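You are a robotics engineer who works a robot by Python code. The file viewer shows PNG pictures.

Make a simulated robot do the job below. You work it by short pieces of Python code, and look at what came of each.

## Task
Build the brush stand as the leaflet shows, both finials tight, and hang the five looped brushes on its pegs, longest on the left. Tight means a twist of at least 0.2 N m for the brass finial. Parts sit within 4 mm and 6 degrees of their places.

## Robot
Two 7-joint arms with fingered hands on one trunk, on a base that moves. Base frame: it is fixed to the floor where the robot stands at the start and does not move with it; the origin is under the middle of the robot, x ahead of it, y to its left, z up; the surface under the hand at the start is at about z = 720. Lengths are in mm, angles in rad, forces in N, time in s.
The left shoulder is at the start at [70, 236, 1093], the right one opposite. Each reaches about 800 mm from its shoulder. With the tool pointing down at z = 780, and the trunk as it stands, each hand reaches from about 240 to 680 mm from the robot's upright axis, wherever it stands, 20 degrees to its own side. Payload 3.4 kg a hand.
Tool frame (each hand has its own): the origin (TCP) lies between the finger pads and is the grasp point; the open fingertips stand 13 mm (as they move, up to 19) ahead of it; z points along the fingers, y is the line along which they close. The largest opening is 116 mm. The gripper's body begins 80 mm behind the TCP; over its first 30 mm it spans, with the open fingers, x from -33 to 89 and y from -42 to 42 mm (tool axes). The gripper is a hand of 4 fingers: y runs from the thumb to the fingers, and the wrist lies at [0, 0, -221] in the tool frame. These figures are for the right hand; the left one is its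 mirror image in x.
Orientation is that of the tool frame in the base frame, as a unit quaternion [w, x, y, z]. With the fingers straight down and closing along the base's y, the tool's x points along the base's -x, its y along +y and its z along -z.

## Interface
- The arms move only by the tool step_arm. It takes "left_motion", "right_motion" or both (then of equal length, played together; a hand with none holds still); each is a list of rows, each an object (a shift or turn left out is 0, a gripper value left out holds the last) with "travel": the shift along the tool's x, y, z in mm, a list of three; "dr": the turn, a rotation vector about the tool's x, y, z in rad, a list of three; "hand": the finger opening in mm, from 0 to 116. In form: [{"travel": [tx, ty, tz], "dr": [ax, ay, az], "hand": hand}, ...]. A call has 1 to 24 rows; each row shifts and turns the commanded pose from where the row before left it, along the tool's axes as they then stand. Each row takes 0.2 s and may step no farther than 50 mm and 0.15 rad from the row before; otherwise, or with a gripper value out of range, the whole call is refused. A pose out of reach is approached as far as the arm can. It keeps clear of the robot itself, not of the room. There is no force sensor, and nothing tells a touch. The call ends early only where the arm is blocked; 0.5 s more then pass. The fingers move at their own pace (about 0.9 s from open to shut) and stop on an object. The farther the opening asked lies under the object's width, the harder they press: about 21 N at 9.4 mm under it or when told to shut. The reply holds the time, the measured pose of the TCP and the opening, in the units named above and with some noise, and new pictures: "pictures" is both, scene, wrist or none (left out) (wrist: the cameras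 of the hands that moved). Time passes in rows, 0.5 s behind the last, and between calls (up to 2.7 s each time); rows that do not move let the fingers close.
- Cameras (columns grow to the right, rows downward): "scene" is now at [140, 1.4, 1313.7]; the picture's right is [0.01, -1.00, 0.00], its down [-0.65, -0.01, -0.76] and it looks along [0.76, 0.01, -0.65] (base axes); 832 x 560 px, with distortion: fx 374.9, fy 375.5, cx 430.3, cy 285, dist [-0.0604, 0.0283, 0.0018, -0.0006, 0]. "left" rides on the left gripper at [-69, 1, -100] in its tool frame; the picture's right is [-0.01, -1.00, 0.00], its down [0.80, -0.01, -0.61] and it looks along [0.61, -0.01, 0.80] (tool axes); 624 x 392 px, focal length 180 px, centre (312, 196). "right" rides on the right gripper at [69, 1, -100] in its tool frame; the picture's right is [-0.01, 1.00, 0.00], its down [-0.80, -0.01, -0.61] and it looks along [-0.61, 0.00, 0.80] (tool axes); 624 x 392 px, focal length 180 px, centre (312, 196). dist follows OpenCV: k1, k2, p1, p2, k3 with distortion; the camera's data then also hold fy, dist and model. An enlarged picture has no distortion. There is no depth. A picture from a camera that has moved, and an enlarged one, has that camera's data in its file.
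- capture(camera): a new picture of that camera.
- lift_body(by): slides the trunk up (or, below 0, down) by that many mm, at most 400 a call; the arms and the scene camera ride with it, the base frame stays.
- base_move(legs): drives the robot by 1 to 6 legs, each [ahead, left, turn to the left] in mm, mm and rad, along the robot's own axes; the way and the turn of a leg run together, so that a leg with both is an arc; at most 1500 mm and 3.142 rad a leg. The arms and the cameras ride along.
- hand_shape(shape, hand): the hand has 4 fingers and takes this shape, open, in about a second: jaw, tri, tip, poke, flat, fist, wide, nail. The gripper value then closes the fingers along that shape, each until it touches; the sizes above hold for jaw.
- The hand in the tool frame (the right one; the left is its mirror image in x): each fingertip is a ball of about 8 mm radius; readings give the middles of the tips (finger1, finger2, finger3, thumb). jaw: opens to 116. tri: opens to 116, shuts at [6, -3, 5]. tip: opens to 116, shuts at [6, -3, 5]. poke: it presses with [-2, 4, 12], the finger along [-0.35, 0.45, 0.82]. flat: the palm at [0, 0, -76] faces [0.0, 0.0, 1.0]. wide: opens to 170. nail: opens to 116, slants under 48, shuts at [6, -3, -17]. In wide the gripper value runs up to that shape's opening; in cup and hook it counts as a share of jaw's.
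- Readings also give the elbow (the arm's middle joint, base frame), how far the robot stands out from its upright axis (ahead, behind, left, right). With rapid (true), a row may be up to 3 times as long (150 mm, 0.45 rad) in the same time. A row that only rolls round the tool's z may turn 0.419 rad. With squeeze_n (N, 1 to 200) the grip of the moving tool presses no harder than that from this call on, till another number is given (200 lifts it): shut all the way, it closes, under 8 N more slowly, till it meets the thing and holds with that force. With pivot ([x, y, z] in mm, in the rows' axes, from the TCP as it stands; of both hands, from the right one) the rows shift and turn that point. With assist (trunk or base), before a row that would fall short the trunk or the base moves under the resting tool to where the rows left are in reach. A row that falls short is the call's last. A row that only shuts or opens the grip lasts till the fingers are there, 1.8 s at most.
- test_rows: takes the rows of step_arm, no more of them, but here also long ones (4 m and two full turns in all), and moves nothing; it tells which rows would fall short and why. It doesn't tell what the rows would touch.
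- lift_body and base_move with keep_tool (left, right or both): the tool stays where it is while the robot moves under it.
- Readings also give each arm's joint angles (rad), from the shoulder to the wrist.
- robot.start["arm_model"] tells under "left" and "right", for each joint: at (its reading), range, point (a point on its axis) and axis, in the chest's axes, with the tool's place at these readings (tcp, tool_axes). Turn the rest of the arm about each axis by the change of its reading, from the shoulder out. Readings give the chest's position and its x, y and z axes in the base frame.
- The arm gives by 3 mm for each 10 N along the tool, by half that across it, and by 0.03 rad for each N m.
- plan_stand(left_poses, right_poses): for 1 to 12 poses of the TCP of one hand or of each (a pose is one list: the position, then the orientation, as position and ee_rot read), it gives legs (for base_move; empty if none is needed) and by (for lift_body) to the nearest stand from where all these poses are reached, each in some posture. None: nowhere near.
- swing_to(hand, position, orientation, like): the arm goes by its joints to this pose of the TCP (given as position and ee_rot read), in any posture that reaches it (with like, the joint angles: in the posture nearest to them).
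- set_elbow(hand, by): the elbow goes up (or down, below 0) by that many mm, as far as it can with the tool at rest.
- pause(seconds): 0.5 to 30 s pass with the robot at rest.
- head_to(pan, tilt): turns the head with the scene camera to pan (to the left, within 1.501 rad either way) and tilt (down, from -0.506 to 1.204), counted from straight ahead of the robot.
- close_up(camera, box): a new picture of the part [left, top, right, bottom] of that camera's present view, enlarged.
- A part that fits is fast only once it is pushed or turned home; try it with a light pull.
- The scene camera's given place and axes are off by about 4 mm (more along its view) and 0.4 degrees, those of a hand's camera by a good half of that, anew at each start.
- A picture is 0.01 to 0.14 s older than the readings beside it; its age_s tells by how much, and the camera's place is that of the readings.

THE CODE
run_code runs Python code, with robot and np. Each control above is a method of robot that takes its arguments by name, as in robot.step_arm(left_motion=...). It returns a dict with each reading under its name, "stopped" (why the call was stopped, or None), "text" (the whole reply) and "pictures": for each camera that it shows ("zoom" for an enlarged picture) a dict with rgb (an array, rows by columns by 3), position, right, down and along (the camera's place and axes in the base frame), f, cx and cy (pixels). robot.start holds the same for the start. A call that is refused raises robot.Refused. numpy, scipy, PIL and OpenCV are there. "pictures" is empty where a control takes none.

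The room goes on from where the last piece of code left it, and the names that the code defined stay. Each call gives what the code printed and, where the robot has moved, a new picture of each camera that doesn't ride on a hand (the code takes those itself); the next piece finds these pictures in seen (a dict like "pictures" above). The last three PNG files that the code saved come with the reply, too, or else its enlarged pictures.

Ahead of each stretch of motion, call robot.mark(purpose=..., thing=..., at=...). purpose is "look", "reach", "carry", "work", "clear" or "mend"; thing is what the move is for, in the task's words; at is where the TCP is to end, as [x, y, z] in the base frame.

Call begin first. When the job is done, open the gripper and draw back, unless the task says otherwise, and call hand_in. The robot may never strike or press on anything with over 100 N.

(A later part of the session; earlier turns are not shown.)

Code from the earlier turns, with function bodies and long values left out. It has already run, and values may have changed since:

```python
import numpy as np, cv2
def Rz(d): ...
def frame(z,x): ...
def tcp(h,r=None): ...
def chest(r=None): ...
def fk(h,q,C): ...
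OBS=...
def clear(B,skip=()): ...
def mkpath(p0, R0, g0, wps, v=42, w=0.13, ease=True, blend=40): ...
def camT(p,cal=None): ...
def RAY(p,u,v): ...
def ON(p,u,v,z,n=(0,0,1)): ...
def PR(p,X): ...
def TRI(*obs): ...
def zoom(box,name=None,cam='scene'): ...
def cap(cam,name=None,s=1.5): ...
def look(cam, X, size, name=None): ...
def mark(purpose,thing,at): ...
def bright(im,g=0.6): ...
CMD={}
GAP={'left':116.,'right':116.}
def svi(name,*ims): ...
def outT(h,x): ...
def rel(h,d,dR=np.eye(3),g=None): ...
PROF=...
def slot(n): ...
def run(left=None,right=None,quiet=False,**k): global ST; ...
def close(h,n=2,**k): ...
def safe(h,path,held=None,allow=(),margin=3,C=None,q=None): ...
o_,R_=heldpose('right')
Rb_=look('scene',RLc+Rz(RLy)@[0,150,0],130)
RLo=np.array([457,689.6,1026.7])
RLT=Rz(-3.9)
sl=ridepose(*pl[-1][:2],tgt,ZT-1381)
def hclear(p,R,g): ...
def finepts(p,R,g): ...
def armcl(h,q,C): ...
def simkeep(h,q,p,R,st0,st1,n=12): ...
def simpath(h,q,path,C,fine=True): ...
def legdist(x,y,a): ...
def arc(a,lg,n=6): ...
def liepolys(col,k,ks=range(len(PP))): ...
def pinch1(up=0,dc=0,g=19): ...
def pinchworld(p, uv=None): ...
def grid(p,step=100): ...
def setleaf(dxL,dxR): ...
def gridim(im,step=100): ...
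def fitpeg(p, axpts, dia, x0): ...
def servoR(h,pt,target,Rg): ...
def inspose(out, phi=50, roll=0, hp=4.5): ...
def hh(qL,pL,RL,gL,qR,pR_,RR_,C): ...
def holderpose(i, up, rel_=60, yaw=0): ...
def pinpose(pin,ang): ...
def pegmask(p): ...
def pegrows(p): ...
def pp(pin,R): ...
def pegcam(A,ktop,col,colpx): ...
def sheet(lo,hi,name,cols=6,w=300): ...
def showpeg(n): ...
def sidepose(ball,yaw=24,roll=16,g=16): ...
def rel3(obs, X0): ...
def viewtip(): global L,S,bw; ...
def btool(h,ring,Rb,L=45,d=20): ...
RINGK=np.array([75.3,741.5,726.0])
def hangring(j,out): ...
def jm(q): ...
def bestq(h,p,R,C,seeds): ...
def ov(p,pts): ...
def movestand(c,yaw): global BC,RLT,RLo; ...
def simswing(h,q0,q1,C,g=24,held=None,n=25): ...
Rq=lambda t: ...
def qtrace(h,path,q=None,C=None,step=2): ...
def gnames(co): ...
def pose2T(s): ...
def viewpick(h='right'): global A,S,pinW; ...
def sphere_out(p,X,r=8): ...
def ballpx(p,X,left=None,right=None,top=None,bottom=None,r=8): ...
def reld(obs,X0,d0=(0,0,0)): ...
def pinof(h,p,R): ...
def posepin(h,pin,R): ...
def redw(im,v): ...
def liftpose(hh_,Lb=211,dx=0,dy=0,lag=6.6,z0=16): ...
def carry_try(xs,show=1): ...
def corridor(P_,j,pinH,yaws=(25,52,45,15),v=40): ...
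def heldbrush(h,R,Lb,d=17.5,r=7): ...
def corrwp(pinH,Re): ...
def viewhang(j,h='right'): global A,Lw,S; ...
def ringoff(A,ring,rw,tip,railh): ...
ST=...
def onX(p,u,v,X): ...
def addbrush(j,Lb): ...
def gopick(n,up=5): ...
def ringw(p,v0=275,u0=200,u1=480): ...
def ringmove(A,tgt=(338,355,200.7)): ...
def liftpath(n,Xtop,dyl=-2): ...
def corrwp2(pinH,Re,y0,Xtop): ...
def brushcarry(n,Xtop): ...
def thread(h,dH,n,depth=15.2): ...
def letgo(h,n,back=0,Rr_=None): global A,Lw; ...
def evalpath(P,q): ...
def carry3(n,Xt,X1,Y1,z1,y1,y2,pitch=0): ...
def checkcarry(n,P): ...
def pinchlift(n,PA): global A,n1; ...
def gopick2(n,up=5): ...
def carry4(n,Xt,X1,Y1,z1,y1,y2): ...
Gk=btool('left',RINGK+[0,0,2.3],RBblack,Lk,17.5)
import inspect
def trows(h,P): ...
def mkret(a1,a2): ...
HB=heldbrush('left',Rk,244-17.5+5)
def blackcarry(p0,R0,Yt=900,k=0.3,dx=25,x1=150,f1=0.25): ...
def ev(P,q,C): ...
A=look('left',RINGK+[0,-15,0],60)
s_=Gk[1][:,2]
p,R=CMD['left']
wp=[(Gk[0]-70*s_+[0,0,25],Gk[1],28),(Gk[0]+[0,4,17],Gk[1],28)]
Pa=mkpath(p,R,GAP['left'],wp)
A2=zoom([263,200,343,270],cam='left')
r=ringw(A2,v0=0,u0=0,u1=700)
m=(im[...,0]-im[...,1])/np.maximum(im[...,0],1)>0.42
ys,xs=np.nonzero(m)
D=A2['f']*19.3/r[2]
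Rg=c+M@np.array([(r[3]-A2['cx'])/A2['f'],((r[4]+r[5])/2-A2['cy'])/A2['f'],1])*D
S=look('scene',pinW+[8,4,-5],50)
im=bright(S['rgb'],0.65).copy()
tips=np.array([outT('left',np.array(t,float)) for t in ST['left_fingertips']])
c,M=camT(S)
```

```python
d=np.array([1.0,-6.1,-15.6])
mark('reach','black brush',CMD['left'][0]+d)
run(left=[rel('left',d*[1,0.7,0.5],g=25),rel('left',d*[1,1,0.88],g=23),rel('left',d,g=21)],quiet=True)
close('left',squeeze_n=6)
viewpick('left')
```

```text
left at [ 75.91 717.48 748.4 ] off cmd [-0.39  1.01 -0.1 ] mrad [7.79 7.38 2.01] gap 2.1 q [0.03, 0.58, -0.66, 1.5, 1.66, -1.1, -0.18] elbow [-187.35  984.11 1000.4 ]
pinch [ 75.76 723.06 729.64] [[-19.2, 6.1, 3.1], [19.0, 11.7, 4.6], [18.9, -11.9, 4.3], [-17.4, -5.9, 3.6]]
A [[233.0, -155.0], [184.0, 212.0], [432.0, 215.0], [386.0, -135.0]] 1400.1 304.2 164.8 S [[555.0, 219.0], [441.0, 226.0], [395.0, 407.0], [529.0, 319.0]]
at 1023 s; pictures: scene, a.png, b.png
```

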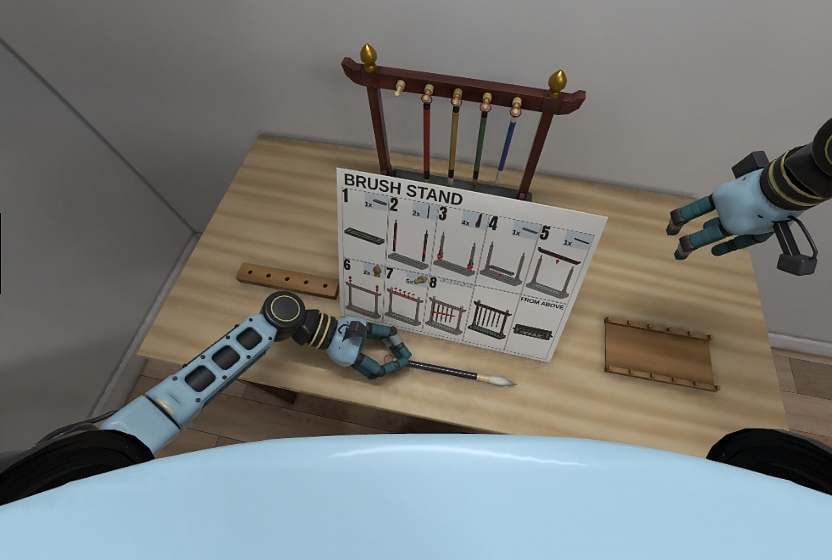

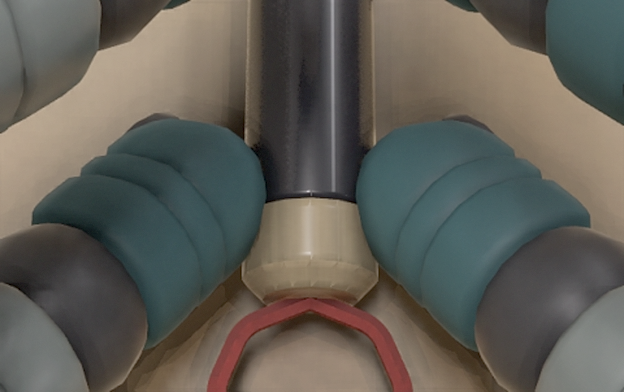

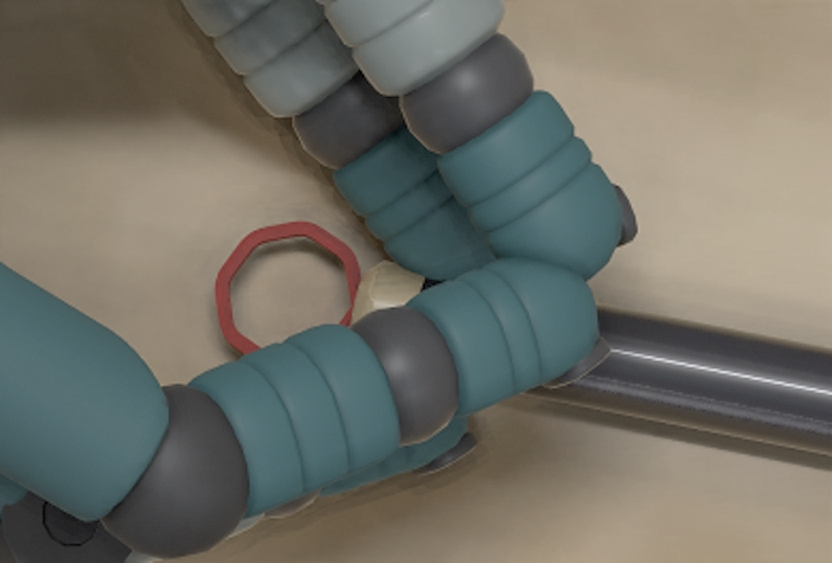

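```python
def ringrel():
    A2=zoom([273,195,353,260],cam='left');r=ringw(A2,v0=0,u0=120,u1=520)
    im=cv2.GaussianBlur(A2['rgb'].astype(np.float32),(0,0),0.8);m=(im[...,0]-im[...,1])/np.maximum(im[...,0],1)>0.42
    m[:,:120]=False;m[:,520:]=False;ys,xs=np.nonzero(m)
    D=A2['f']*19.3/r[2];c,M=camT(A2);p,R=tcp('left')
    Rg=c+M@np.array([(r[3]-A2['cx'])/A2['f'],((r[4]+r[5])/2-A2['cy'])/A2['f'],1])*D
    print('ring',r,int(ys.min()),int(ys.max()),'D',round(D,1),'rel pinch (grasp axes)',(Gk[1]@R.T@(Rg-pinof('left',p,R))).round(1),ST['left_fingertips'][1:3])
    return A2
A0=ringrel()
Pc=blackcarry(*CMD['left'],Yt=900,k=0.4,dx=35)
try: safe('left',Pc,held=HB,allow=('hand-table','held-table','hand-strutL'))
except AssertionError as e: print(e)
print(len(Pc));trows('left',Pc[:24])
mark('carry','black brush',Pc[-1][0])
run(left=Pc[:4],squeeze_n=6)
A1=ringrel();svi('a.png',bright(A0['rgb'],0.65),bright(A1['rgb'],0.65))
S=look('scene',RINGK+[0,-110,5],200);svi('b.png',bright(S['rgb'],0.65))
```

```text
ring (231, 389, 159, 310.0, 184, 184) 106 265 D 131.4 rel pinch (grasp axes) [-0.3 16.4 -4.9] [[19.0, 11.7, 4.6], [18.9, -11.9, 4.3]]
left 35 rows; ik err 0.3 q [1.39, 0.48, -1.45, 1.42, 1.13, -1.15, -0.98] q2max 1.12 elbow [  38.23  992.05 1194.09] {'hand-leaf': (26, 0), 'hand-table': (4, 0), 'hand-pegin0': (8, 34), 'hand-pegin1': (26, 34), 'hand-strutL': (6, 6), 'hand-plate': (30, 0), 'hand-hung1': (29, 34), 'held-leaf': (32, 16), 'held-table': (3, 14), 'held-base': (26, 34), 'held-buLf': (32, 32), 'held-trayin': (13, 34), 'held-pegin0': (10, 34), 'held-pegin1': (34, 34), 'held-plate': (33, 16)}
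35
every row is in reach
left fingertips at the last pose, as now bent (base frame): [[1287.0, 310.0, 995.0], [1313.0, 288.0, 1012.0], [1325.0, 308.0, 1012.0], [1294.0, 320.0, 995.0]]
left at [ 77.39 717.1  764.9 ] off cmd [ 1.09  1.68 -1.92] mrad [4.11 5.42 3.82] gap 2.1 q [0.02, 0.64, -0.67, 1.63, 1.59, -1.08, -0.06] elbow [-188.46  995.63 1003.5 ]
ring (231, 389, 159, 310.0, 182, 184) 105 264 D 131.4 rel pinch (grasp axes) [-1.4 17.4 -3.4] [[19.0, 11.7, 4.6], [18.9, -11.9, 4.3]]
at 1024 s; pictures: scene, a.png, b.png
```

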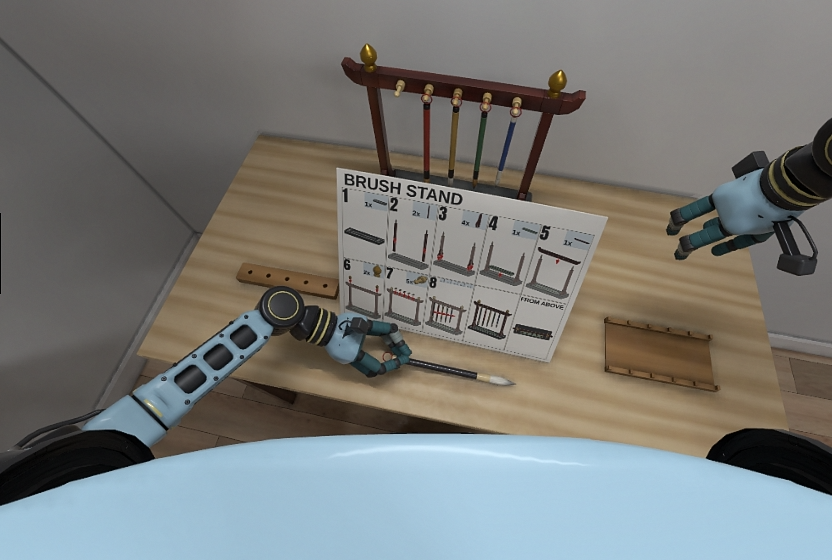

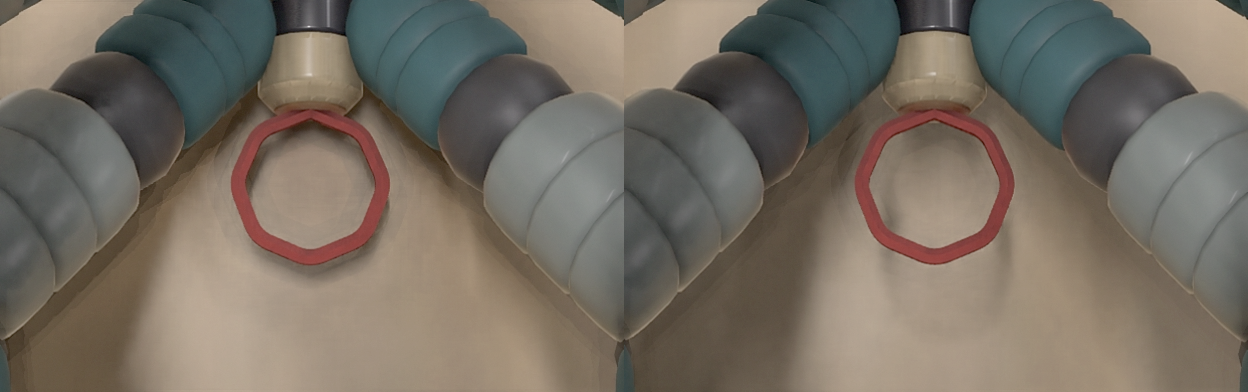

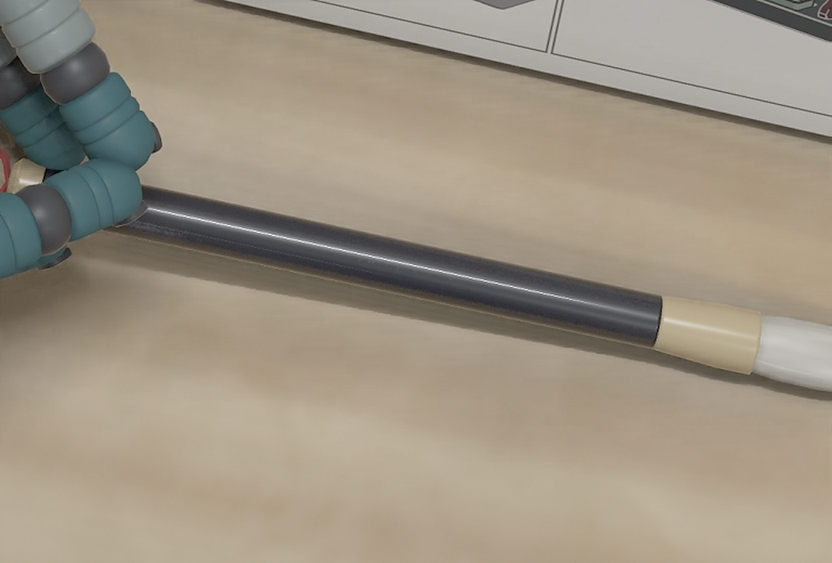

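```python
for i,(p,R,g) in enumerate(Pc): print(i,pinof('left',p,R).round().tolist(),end='; ')
print()
run(left=Pc[4:21],squeeze_n=6)
A1=ringrel();Lw=cap('left');svi('a.png',bright(A1['rgb'],0.65),bright(Lw['rgb'],0.65))
pn=pinof('left',*tcp('left'));S=look('scene',pn+[0,0,-110],300);svi('b.png',bright(S['rgb'],0.65));print(PR(S,np.array([pn,pn+[0,0,-226]])))
```

```text
0 [76.0, 722.0, 733.0]; 1 [76.0, 722.0, 738.0]; 2 [76.0, 722.0, 744.0]; 3 [76.0, 722.0, 748.0]; 4 [76.0, 722.0, 750.0]; 5 [76.0, 738.0, 762.0]; 6 [76.0, 768.0, 785.0]; 7 [76.0, 798.0, 808.0]; 8 [76.0, 826.0, 832.0]; 9 [76.0, 850.0, 856.0]; 10 [77.0, 869.0, 877.0]; 11 [79.0, 882.0, 896.0]; 12 [83.0, 890.0, 913.0]; 13 [88.0, 896.0, 927.0]; 14 [93.0, 898.0, 938.0]; 15 [98.0, 900.0, 947.0]; 16 [103.0, 900.0, 956.0]; 17 [108.0, 900.0, 963.0]; 18 [119.0, 903.0, 975.0]; 19 [132.0, 908.0, 987.0]; 20 [145.0, 913.0, 1000.0]; 21 [162.0, 916.0, 1007.0]; 22 [182.0, 918.0, 1010.0]; 23 [202.0, 920.0, 1013.0]; 24 [221.0, 922.0, 1016.0]; 25 [241.0, 923.0, 1019.0]; 26 [261.0, 924.0, 1022.0]; 27 [285.0, 919.0, 1023.0]; 28 [311.0, 913.0, 1023.0]; 29 [336.0, 906.0, 1024.0]; 30 [358.0, 879.0, 1023.0]; 31 [374.0, 848.0, 1021.0]; 32 [390.0, 817.0, 1018.0]; 33 [404.0, 795.0, 1012.0]; 34 [410.0, 785.0, 1009.0]; 
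left at [134.9  898.41 993.5 ] off cmd [ 1.01  0.64 -0.85] mrad [10.07  5.04 -2.45] gap 2.1 q [1.38, 0.96, -1.57, 2.4, 0.95, -1.85, 0.56] elbow [ -55.48 1081.52 1200.  ]
ring (231, 388, 158, 309.5, 183, 184) 3 263 D 132.2 rel pinch (grasp axes) [-1.  18.4 -6.5] [[19.0, 11.7, 4.6], [18.9, -11.9, 4.3]]
[[296.48 115.2 ]
 [514.83 413.01]]
at 1028 s; pictures: scene, a.png, b.png
```

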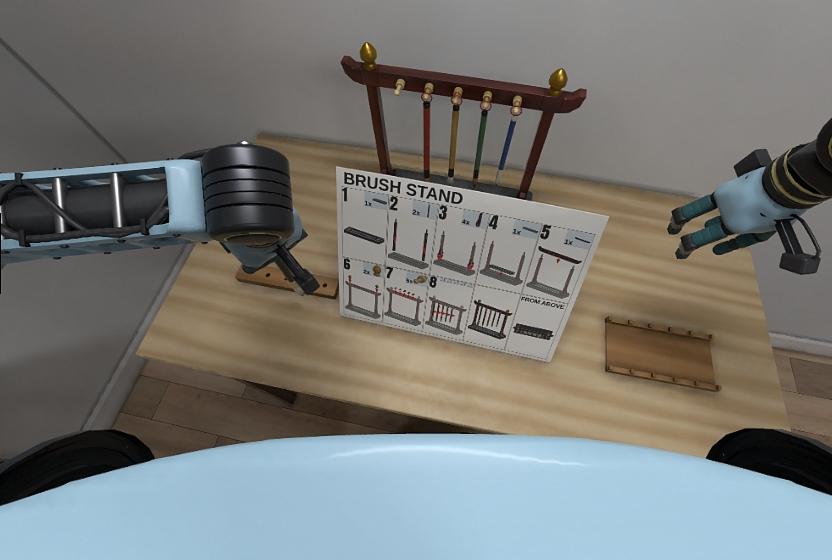

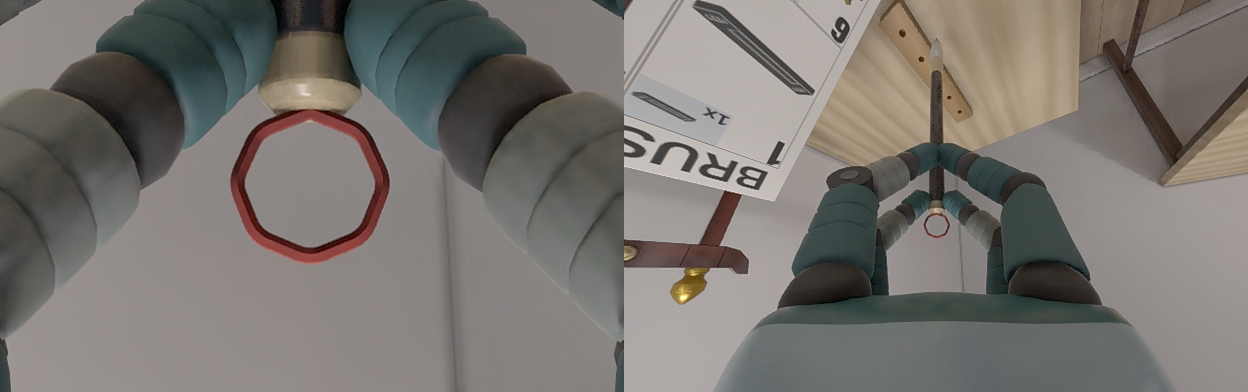

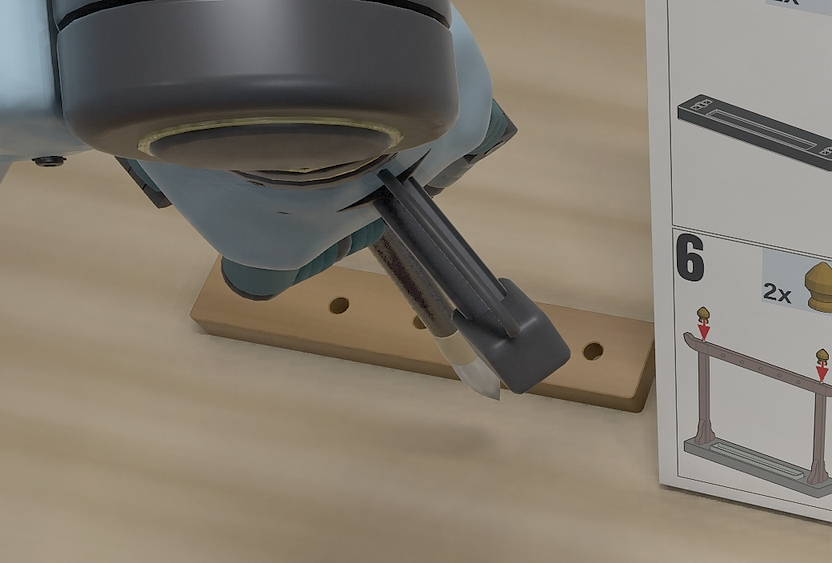

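```python
P=[(p-np.array([3,0,0])*np.clip((i-8)/4,0,1),R,g) for i,(p,R,g) in enumerate(Pc[21:])]
safe('left',P,held=HB);trows('left',P)
mark('carry','black brush',P[-1][0])
run(left=P,squeeze_n=6)
viewhang(0,'left')
```

```text
left 14 rows; ik err 0.3 q [1.47, 0.49, -1.55, 1.45, 1.19, -1.1, -0.93] q2max 1.11 elbow [  39.75  997.49 1208.81] {'hand-leaf': (31, 9), 'hand-pegin0': (10, 13), 'hand-pegin1': (28, 13), 'hand-hung1': (31, 13), 'held-base': (26, 13), 'held-buLf': (33, 11), 'held-trayin': (14, 13), 'held-pegin0': (12, 13)}
every row is in reach
left fingertips at the last pose, as now bent (base frame): [[1272.0, 86.0, 990.0], [1275.0, 51.0, 1007.0], [1298.0, 57.0, 1007.0], [1284.0, 87.0, 989.0]]
left at [ 388.97  789.63 1001.3 ] off cmd [ 0.58  1.31 -2.47] mrad [4.79 1.77 2.01] gap 1.5 q [1.46, 0.5, -1.54, 1.46, 1.17, -1.11, -0.93] elbow [  41.47  999.16 1205.2 ]
1172.8 305.5 58.8 (392, 624, 3) pinch - hole [-47.43   1.26 -20.02] [[-19.1, 6.4, 3.8], [18.9, 5.7, 3.1], [19.0, -5.6, 3.2], [-17.4, -5.9, 3.6]]
at 1032 s; pictures: scene, a.png, b.png
```

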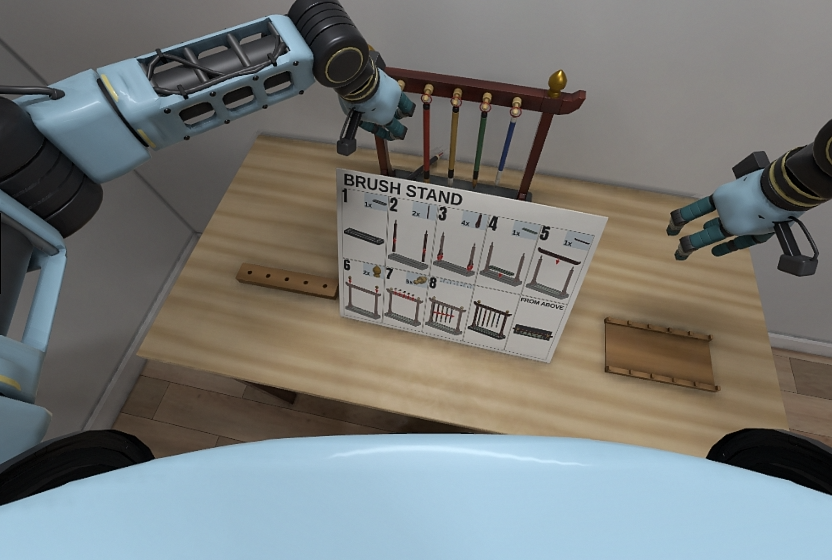

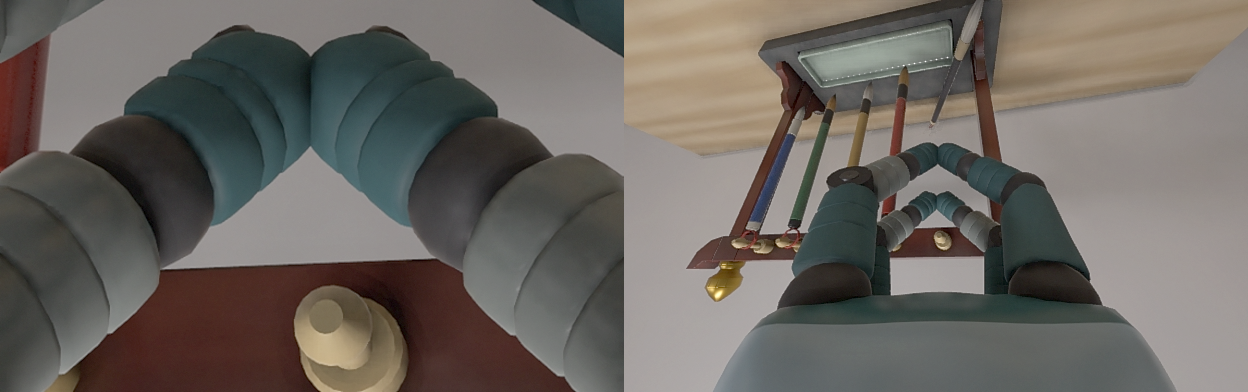

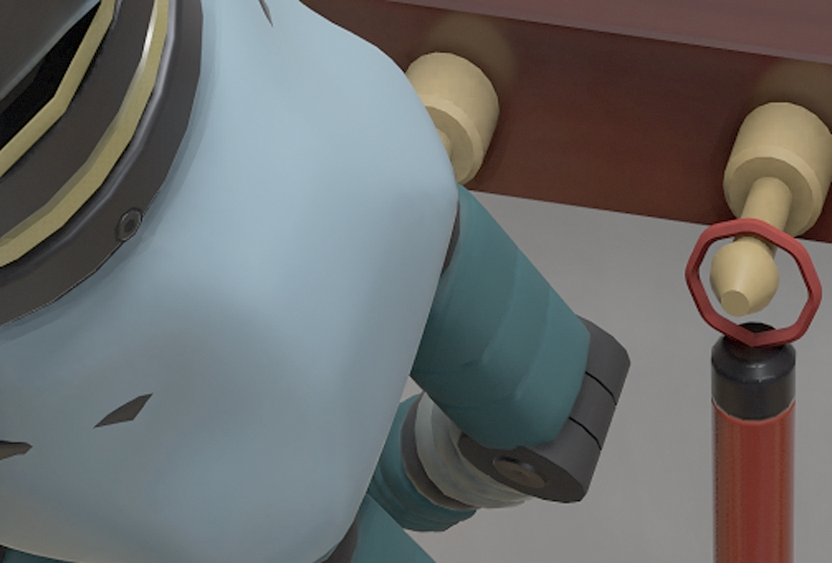

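```python
S0=cap('scene');Lw=cap('left');Rw=cap('right')
svi('a.png',bright(Lw['rgb'],0.65),bright(Rw['rgb'],0.65))
S=look('scene',[500,740,790],300);svi('b.png',bright(S['rgb'],0.65))
A=zoom([230,0,430,140],cam='left');svi('c.png',bright(A['rgb'],0.65))
```

```text
at 1032 s; pictures: a.png, b.png, c.png
```

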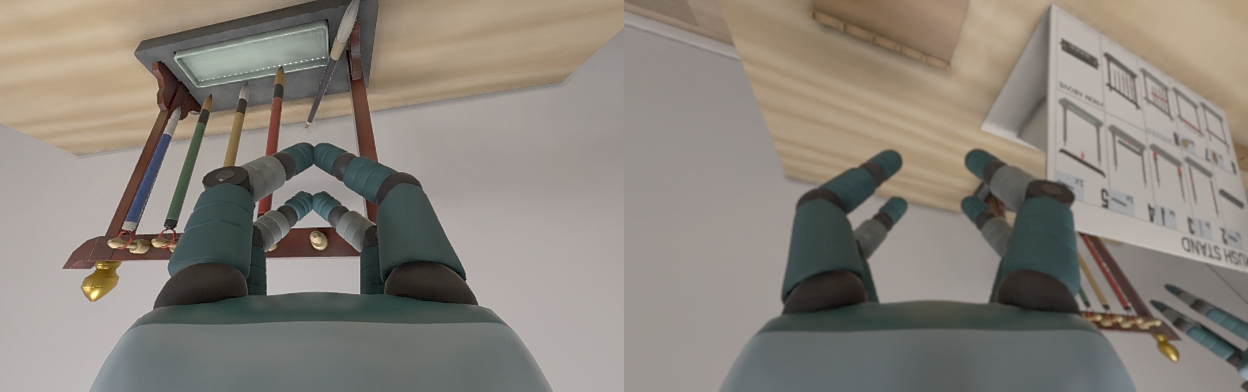

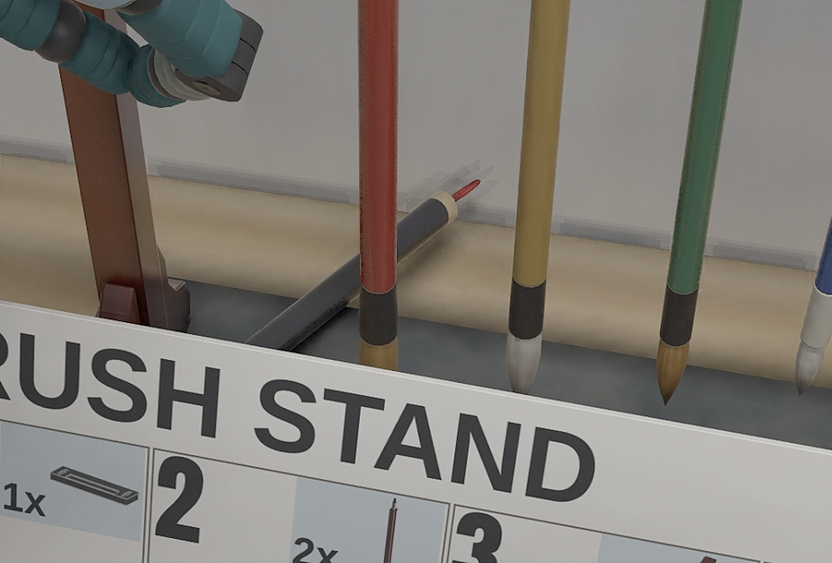

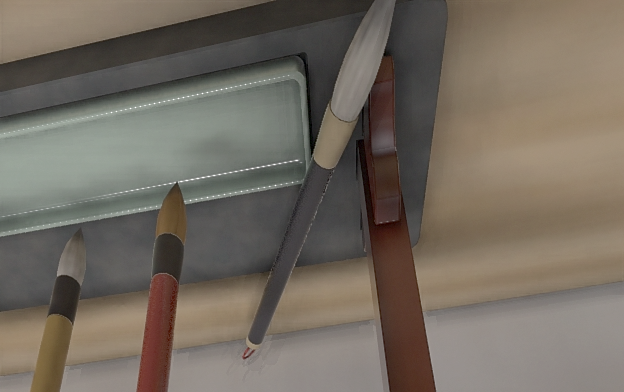

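```python
S=look('scene',[560,760,770],130);svi('b.png',bright(S['rgb'],0.65))
A=zoom([295,0,385,60],cam='left');A3=zoom([280,75,360,135],cam='left');svi('a.png',bright(A['rgb'],0.65),bright(A3['rgb'],0.65))
print({k:(np.round(v[0],1).tolist(),np.round(v[2],1).tolist()) for k,v in OBS.items()})
print(RLo,RLT)
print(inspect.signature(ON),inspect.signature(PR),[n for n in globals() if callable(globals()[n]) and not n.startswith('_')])
```

```text
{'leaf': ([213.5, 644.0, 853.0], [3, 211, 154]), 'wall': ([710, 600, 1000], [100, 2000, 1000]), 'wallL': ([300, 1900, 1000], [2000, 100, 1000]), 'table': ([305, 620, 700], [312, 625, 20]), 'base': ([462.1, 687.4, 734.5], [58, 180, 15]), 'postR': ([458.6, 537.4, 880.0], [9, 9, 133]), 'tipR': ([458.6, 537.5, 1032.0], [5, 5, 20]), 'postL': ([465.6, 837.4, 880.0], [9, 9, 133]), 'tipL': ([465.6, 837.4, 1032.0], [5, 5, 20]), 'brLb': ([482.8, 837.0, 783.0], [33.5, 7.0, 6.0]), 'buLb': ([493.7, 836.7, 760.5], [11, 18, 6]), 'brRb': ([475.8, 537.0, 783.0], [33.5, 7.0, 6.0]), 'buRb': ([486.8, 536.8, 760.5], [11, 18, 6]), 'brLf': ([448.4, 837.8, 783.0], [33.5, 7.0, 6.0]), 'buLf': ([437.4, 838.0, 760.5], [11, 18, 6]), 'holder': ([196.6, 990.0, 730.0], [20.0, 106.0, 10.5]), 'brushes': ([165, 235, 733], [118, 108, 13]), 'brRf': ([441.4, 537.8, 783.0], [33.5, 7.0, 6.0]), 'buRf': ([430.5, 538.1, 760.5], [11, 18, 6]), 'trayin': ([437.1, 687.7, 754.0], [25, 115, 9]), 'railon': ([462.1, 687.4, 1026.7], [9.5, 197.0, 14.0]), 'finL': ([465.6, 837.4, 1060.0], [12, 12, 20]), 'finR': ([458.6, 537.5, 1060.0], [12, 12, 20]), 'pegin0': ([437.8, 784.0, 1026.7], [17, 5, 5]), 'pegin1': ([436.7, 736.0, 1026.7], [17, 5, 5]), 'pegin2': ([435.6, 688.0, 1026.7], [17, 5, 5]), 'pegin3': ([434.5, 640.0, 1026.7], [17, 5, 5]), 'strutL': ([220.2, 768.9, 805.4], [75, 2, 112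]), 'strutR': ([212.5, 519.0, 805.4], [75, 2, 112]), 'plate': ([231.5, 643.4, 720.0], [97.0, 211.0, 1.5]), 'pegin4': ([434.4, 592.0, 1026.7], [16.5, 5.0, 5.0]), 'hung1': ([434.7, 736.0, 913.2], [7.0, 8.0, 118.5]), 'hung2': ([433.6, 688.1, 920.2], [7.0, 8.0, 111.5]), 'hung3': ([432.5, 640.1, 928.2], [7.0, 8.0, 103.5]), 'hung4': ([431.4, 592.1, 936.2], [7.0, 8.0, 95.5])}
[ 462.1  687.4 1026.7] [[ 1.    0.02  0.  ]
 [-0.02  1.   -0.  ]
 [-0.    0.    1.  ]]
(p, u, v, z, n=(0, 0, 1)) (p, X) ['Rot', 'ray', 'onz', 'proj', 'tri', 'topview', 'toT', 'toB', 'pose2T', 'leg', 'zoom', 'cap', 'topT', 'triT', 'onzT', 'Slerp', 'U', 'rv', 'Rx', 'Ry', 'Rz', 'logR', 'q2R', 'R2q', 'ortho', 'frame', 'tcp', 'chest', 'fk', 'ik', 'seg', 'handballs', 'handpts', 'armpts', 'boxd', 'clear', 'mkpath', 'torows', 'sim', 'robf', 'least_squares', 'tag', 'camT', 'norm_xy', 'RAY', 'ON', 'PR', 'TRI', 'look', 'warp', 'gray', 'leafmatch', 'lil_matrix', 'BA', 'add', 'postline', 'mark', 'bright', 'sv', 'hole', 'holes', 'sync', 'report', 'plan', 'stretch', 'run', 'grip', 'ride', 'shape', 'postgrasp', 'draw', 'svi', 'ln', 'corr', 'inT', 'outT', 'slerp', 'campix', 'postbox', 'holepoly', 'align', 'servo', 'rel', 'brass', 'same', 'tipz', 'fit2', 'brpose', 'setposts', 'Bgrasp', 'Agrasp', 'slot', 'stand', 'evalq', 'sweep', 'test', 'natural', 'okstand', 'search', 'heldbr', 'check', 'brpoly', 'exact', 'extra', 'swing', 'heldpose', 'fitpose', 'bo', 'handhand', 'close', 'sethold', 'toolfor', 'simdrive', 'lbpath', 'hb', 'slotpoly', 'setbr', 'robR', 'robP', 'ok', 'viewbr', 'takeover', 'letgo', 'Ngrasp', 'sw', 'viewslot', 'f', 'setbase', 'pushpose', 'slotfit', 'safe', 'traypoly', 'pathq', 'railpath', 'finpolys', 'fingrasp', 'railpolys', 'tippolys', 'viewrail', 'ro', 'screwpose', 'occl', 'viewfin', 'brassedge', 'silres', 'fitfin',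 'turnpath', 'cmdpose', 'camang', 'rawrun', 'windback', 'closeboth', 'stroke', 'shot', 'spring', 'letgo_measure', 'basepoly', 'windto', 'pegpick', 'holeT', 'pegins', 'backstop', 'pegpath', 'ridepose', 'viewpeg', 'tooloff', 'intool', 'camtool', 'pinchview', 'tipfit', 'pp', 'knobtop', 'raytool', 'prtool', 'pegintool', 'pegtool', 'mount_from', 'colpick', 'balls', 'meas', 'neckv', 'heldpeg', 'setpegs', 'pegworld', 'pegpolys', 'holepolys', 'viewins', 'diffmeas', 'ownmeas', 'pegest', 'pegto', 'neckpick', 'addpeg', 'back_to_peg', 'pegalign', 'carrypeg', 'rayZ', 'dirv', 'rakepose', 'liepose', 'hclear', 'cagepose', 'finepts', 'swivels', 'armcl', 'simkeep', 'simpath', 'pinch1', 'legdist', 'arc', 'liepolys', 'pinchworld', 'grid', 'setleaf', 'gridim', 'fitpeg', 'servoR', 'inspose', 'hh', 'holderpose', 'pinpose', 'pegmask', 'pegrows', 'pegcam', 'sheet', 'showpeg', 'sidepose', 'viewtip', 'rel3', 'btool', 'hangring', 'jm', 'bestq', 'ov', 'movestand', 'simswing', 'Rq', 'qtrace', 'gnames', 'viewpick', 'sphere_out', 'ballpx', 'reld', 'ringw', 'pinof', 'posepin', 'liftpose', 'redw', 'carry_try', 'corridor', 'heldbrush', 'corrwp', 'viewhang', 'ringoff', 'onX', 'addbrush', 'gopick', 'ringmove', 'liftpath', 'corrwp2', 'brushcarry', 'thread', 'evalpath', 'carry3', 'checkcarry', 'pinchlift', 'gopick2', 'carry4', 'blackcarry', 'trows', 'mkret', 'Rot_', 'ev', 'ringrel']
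at 1032 s; pictures: b.png, a.png
```

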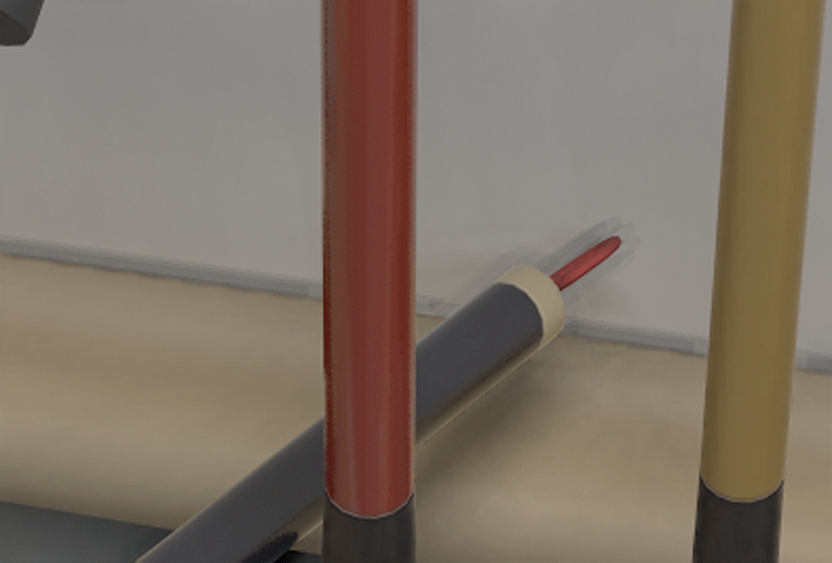

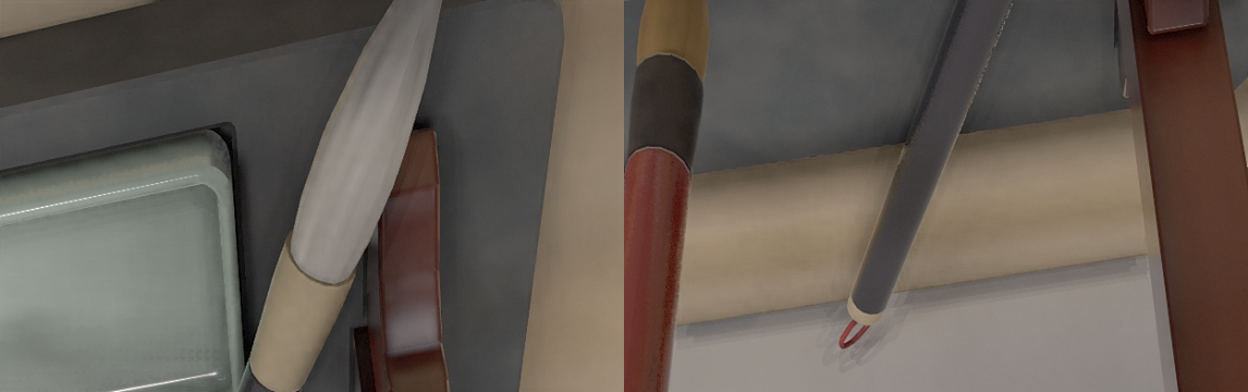

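```python
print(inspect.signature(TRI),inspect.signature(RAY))
def rayT(p,uv):
    c,M=camT(p);d=M@np.array([(uv[0]-p['cx'])/p['f'],(uv[1]-p['cy'])/p['f'],1]);return c,d/np.linalg.norm(d)
def tri2(obs):
    Am=np.zeros((3,3));b=np.zeros(3)
    for p,uv in obs:
        c,d=rayT(p,uv);Pj=np.eye(3)-np.outer(d,d);Am+=Pj;b+=Pj@c
    X=np.linalg.solve(Am,b);return X,[round(float(np.linalg.norm(np.cross(X-rayT(p,uv)[0],rayT(p,uv)[1]))),1) for p,uv in obs]
print('ring tip',tri2([(S,(617,241)),(A3,(219,346))]))
print('cap end',tri2([(S,(556,291)),(A3,(237,320))]))
# planes of the handle
def plane(p,a,b):
    c,d1=rayT(p,a);_,d2=rayT(p,b);n=np.cross(d1,d2);return c,n/np.linalg.norm(n)
c1,n1=plane(S,(523,312),(245,525));c2,n2=plane(A3,(247,295),(361,5))
u=np.cross(n1,n2);u/=np.linalg.norm(u);print(u)
X0=tri2([(S,(556,291)),(A3,(237,320))])[0]
X0=np.linalg.solve(np.array([n1,n2,u]),[n1@c1,n2@c2,u@X0]);u=u*np.sign(-u[0]);print(X0,u,X0+u*234)
print(PR(A,np.array([X0+u*s for s in(150,170,190,210,234)])).round())
print(camT(A),camT(S))
```

```text
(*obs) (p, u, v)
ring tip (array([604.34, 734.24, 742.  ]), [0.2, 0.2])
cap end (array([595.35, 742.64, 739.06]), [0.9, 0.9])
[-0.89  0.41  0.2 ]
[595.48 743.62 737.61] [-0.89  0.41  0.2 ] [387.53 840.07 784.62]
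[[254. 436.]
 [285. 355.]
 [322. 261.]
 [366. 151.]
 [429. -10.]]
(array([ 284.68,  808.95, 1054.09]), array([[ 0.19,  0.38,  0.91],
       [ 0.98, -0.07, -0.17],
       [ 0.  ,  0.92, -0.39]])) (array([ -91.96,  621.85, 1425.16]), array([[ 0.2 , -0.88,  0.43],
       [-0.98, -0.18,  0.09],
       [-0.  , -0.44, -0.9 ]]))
at 1032 s; pictures: none, as the robot has not moved
```

```python
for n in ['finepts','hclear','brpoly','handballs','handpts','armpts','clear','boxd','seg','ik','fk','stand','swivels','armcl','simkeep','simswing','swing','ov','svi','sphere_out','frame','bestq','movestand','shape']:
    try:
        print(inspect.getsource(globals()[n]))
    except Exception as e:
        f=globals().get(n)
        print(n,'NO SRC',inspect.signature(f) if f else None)
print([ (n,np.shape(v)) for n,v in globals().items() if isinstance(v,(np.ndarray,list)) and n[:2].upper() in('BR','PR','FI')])
```

```text
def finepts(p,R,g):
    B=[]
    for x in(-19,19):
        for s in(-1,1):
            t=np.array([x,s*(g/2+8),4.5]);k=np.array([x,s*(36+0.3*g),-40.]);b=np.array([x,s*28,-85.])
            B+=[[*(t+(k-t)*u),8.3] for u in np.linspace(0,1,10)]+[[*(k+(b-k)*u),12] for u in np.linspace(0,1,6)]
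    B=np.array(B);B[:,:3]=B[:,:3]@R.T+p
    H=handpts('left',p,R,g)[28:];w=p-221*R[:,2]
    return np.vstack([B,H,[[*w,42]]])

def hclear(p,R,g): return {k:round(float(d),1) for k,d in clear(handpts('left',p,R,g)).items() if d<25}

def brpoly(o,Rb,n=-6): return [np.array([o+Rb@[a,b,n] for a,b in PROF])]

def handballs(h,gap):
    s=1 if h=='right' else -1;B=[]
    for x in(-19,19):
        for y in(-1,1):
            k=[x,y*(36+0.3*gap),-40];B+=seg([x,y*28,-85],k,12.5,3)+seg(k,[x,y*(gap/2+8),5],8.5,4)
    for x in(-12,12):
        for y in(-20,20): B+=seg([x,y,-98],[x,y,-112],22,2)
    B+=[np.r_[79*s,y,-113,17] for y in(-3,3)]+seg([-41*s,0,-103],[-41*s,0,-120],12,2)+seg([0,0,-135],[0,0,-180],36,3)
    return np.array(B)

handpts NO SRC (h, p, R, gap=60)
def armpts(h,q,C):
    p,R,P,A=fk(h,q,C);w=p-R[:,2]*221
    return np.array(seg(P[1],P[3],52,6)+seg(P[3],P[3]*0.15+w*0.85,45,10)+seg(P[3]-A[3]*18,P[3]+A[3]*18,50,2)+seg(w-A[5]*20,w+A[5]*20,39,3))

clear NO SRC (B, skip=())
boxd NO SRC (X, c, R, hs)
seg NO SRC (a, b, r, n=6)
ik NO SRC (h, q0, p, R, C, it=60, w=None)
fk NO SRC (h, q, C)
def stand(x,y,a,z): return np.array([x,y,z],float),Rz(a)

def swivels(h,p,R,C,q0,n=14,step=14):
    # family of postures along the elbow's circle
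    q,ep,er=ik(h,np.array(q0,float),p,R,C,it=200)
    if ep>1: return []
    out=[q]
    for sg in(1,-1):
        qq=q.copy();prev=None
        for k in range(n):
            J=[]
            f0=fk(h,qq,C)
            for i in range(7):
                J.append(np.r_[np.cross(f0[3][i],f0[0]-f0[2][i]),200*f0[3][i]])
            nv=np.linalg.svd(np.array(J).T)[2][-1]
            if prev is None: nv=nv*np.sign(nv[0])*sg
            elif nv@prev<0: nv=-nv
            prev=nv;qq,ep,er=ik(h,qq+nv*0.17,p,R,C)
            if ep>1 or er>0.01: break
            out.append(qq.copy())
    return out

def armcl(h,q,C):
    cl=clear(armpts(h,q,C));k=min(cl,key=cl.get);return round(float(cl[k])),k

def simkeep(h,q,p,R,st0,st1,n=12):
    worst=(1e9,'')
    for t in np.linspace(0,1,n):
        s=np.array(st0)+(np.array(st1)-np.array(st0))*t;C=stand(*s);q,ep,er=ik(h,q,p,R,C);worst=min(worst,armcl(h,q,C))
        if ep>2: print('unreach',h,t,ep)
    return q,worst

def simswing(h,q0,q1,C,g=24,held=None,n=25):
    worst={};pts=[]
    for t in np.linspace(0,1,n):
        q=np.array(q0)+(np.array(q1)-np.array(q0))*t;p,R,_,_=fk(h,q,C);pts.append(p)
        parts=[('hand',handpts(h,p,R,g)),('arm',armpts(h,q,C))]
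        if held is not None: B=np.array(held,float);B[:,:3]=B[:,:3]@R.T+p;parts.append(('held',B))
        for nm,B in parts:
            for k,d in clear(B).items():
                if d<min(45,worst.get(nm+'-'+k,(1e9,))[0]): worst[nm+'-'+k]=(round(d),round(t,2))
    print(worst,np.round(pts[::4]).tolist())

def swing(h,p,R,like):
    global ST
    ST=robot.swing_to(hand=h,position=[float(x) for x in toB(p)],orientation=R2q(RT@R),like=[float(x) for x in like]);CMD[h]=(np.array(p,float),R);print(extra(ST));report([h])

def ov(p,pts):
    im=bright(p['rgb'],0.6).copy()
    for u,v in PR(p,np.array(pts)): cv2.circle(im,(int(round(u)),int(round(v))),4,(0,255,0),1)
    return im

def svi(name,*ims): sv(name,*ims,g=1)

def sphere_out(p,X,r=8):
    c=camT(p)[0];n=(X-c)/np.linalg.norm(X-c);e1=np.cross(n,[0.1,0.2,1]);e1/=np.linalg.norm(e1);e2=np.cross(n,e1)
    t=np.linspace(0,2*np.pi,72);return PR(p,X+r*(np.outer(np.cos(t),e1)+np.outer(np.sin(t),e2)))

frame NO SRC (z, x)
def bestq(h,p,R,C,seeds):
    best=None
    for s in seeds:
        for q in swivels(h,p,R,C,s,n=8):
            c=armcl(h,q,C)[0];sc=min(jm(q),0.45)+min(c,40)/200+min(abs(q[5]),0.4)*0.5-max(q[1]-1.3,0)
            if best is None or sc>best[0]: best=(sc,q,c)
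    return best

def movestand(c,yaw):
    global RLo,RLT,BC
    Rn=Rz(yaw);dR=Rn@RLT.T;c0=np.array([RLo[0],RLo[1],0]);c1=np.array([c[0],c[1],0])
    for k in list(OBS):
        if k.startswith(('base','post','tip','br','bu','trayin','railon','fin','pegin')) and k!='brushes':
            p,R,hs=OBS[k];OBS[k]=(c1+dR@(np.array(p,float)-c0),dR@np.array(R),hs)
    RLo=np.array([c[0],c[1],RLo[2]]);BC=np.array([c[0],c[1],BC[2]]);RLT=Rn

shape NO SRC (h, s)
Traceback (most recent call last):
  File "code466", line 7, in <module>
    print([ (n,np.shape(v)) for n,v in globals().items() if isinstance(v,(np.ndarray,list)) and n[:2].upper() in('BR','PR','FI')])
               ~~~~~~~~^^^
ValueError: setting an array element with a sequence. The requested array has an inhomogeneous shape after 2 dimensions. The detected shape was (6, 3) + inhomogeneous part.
at 1032 s; pictures: none, as the robot has not moved
```

```python
print(np.round(PROF,1).tolist());print(OBS['brLf'],OBS['trayin'],OBS['base'])
Az=zoom([290,0,390,90],cam='left')
im=bright(Az['rgb'],0.6).copy();print(im.shape)
im=cv2.resize(im,None,fx=2,fy=2,interpolation=cv2.INTER_CUBIC)
def pl(im,p,pts,col,s=2,closed=True): cv2.polylines(im,[((PR(p,np.array(pts,float))+0.5)*s-0.5).round().astype(np.int32)],closed,col,1)
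c,R,hs=OBS['trayin'];pl(im,Az,[c+R@[a*hs[0],b*hs[1],hs[2]] for a,b in((1,1),(1,-1),(-1,-1),(-1,1))],(0,255,0))
c,R,hs=OBS['base'];pl(im,Az,[c+R@[a*hs[0],b*hs[1],hs[2]] for a,b in((1,1),(1,-1),(-1,-1),(-1,1))],(0,255,0))
pl(im,Az,[X0+u*s for s in(0,234)],(255,255,0),closed=False)
for s in(100,150,164,190,210): 
    l=np.cross([0,0,1],u);l/=np.linalg.norm(l);pl(im,Az,[X0+u*s+l*7,X0+u*s-l*7],(255,255,0),closed=False)
svi('a.png',im)
```

```text
[[67.2, 0.0], [0.0, 0.0], [0.0, 3.3], [-13.5, 3.3], [-13.5, 28.2], [0.0, 28.2], [0.0, 32.7], [7.4, 35.7], [17.2, 31.5], [24.0, 20.9], [35.1, 13.6], [47.8, 13.6], [61.5, 7.7]]
(array([448.36, 837.76, 783.  ]), array([[ 0.  , -1.  , -0.02],
       [ 0.  ,  0.02, -1.  ],
       [ 1.  ,  0.  ,  0.  ]]), [33.5, 7, 6]) (array([437.06, 687.67, 754.  ]), array([[ 1.  ,  0.02,  0.  ],
       [-0.02,  1.  ,  0.  ],
       [ 0.  ,  0.  ,  1.  ]]), [25, 115, 9]) (array([462.1, 687.4, 734.5]), array([[ 1.  ,  0.02,  0.  ],
       [-0.02,  1.  ,  0.  ],
       [ 0.  ,  0.  ,  1.  ]]), [58, 180, 15])
(392, 624, 3)
at 1032 s; pictures: a.png
```

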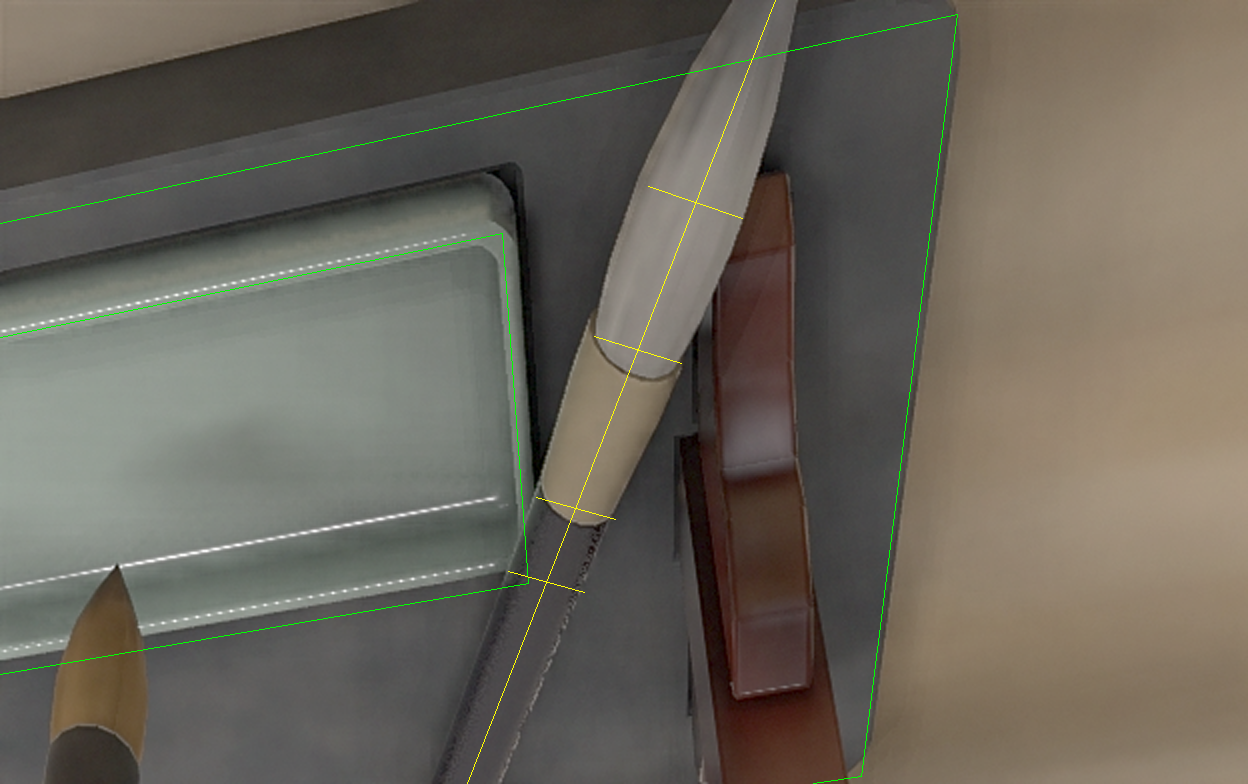

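```python
q=np.array(ST['left_joint angles']);p,R,Pj,Aj=fk('left',q,chest());w_=p-221*R[:,2]
print('upper',np.linalg.norm(Pj[3]-Pj[1]),'fore',np.linalg.norm(w_-Pj[3]),'shoulder',Pj[1])
o_,Rb_=slot('Lf');print(o_,Rb_)
PF=np.array([pt for pt in PROF if pt[0]>=0]);
def polyd(pts,poly):
    d=np.full(len(pts),1e9);ins=np.zeros(len(pts),bool)
    for a,b in zip(poly,np.roll(poly,-1,0)):
        e=b-a
        if e@e<1e-9: continue
        t=np.clip((pts-a)@e/(e@e),0,1);d=np.minimum(d,np.linalg.norm(pts-a-np.outer(t,e),axis=1))
        ins^=((a[1]>pts[:,1])!=(b[1]>pts[:,1]))&(pts[:,0]<a[0]+(pts[:,1]-a[1])*e[0]/(e[1] if abs(e[1])>1e-9 else 1e-9))
    return np.where(ins,0,d)
def fclear(B,lim=30):
    cl={k:v for k,v in clear(B).items() if k not in('brLf','buLf','strutL')}
    L=(B[:,:3]-o_)@Rb_;d=np.hypot(polyd(L[:,:2],PF),np.maximum(np.abs(L[:,2])-6,0))-B[:,3];cl['bracket']=d.min()
    return {k:round(float(v),1) for k,v in cl.items() if v<lim}
def bframe(yaw,slope):
    y,s=np.radians([yaw,slope]);uu=np.array([-np.cos(y)*np.cos(s),np.sin(y)*np.cos(s),np.sin(s)]);l=np.array([np.sin(y),np.cos(y),0]);return uu,l,np.cross(l,uu)
def bgrasp(pt,yaw,slope,L,rho,pair=19):
    uu,l,w=bframe(yaw,slope);L,rho=np.radians([L,rho]);e=np.sin(rho)*l+np.cos(rho)*w
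    d=np.sin(L)*uu+np.cos(L)*e;x=-np.cos(L)*uu+np.sin(L)*e;R=frame(-d,x);return np.array(pt,float)-R@[pair,0,4.7],R
yw=np.degrees(np.arctan2(u[1],-u[0]));sl=np.degrees(np.arcsin(u[2]));print(yw,sl,bframe(yw,sl))
for s in(206,210,214):
  for L in(20,30,40):
    for rho in(50,62,70):
        p,R=bgrasp(X0+u*s,yw,sl,L,rho);print(s,L,rho,(p-221*R[:,2]).round(),fclear(finepts(p,R,24),12))
```

```text
upper 274.98383534967616 fore 304.95372902918456 shoulder [-187.72  843.52 1235.37]
Traceback (most recent call last):
  File "code468", line 3, in <module>
    o_,Rb_=slot('Lf');print(o_,Rb_)
           ~~~~^^^^^^
  File "code41", line 37, in slot
    e2=BX if n[1]=='b' else -BX;return H[n[0]+'p']+e2*10.2,np.c_[UP,e2,np.cross(UP,e2)]
                                       ~^^^^^^^^^^
TypeError: tuple indices must be integers or slices, not str
at 1032 s; pictures: none, as the robot has not moved
```

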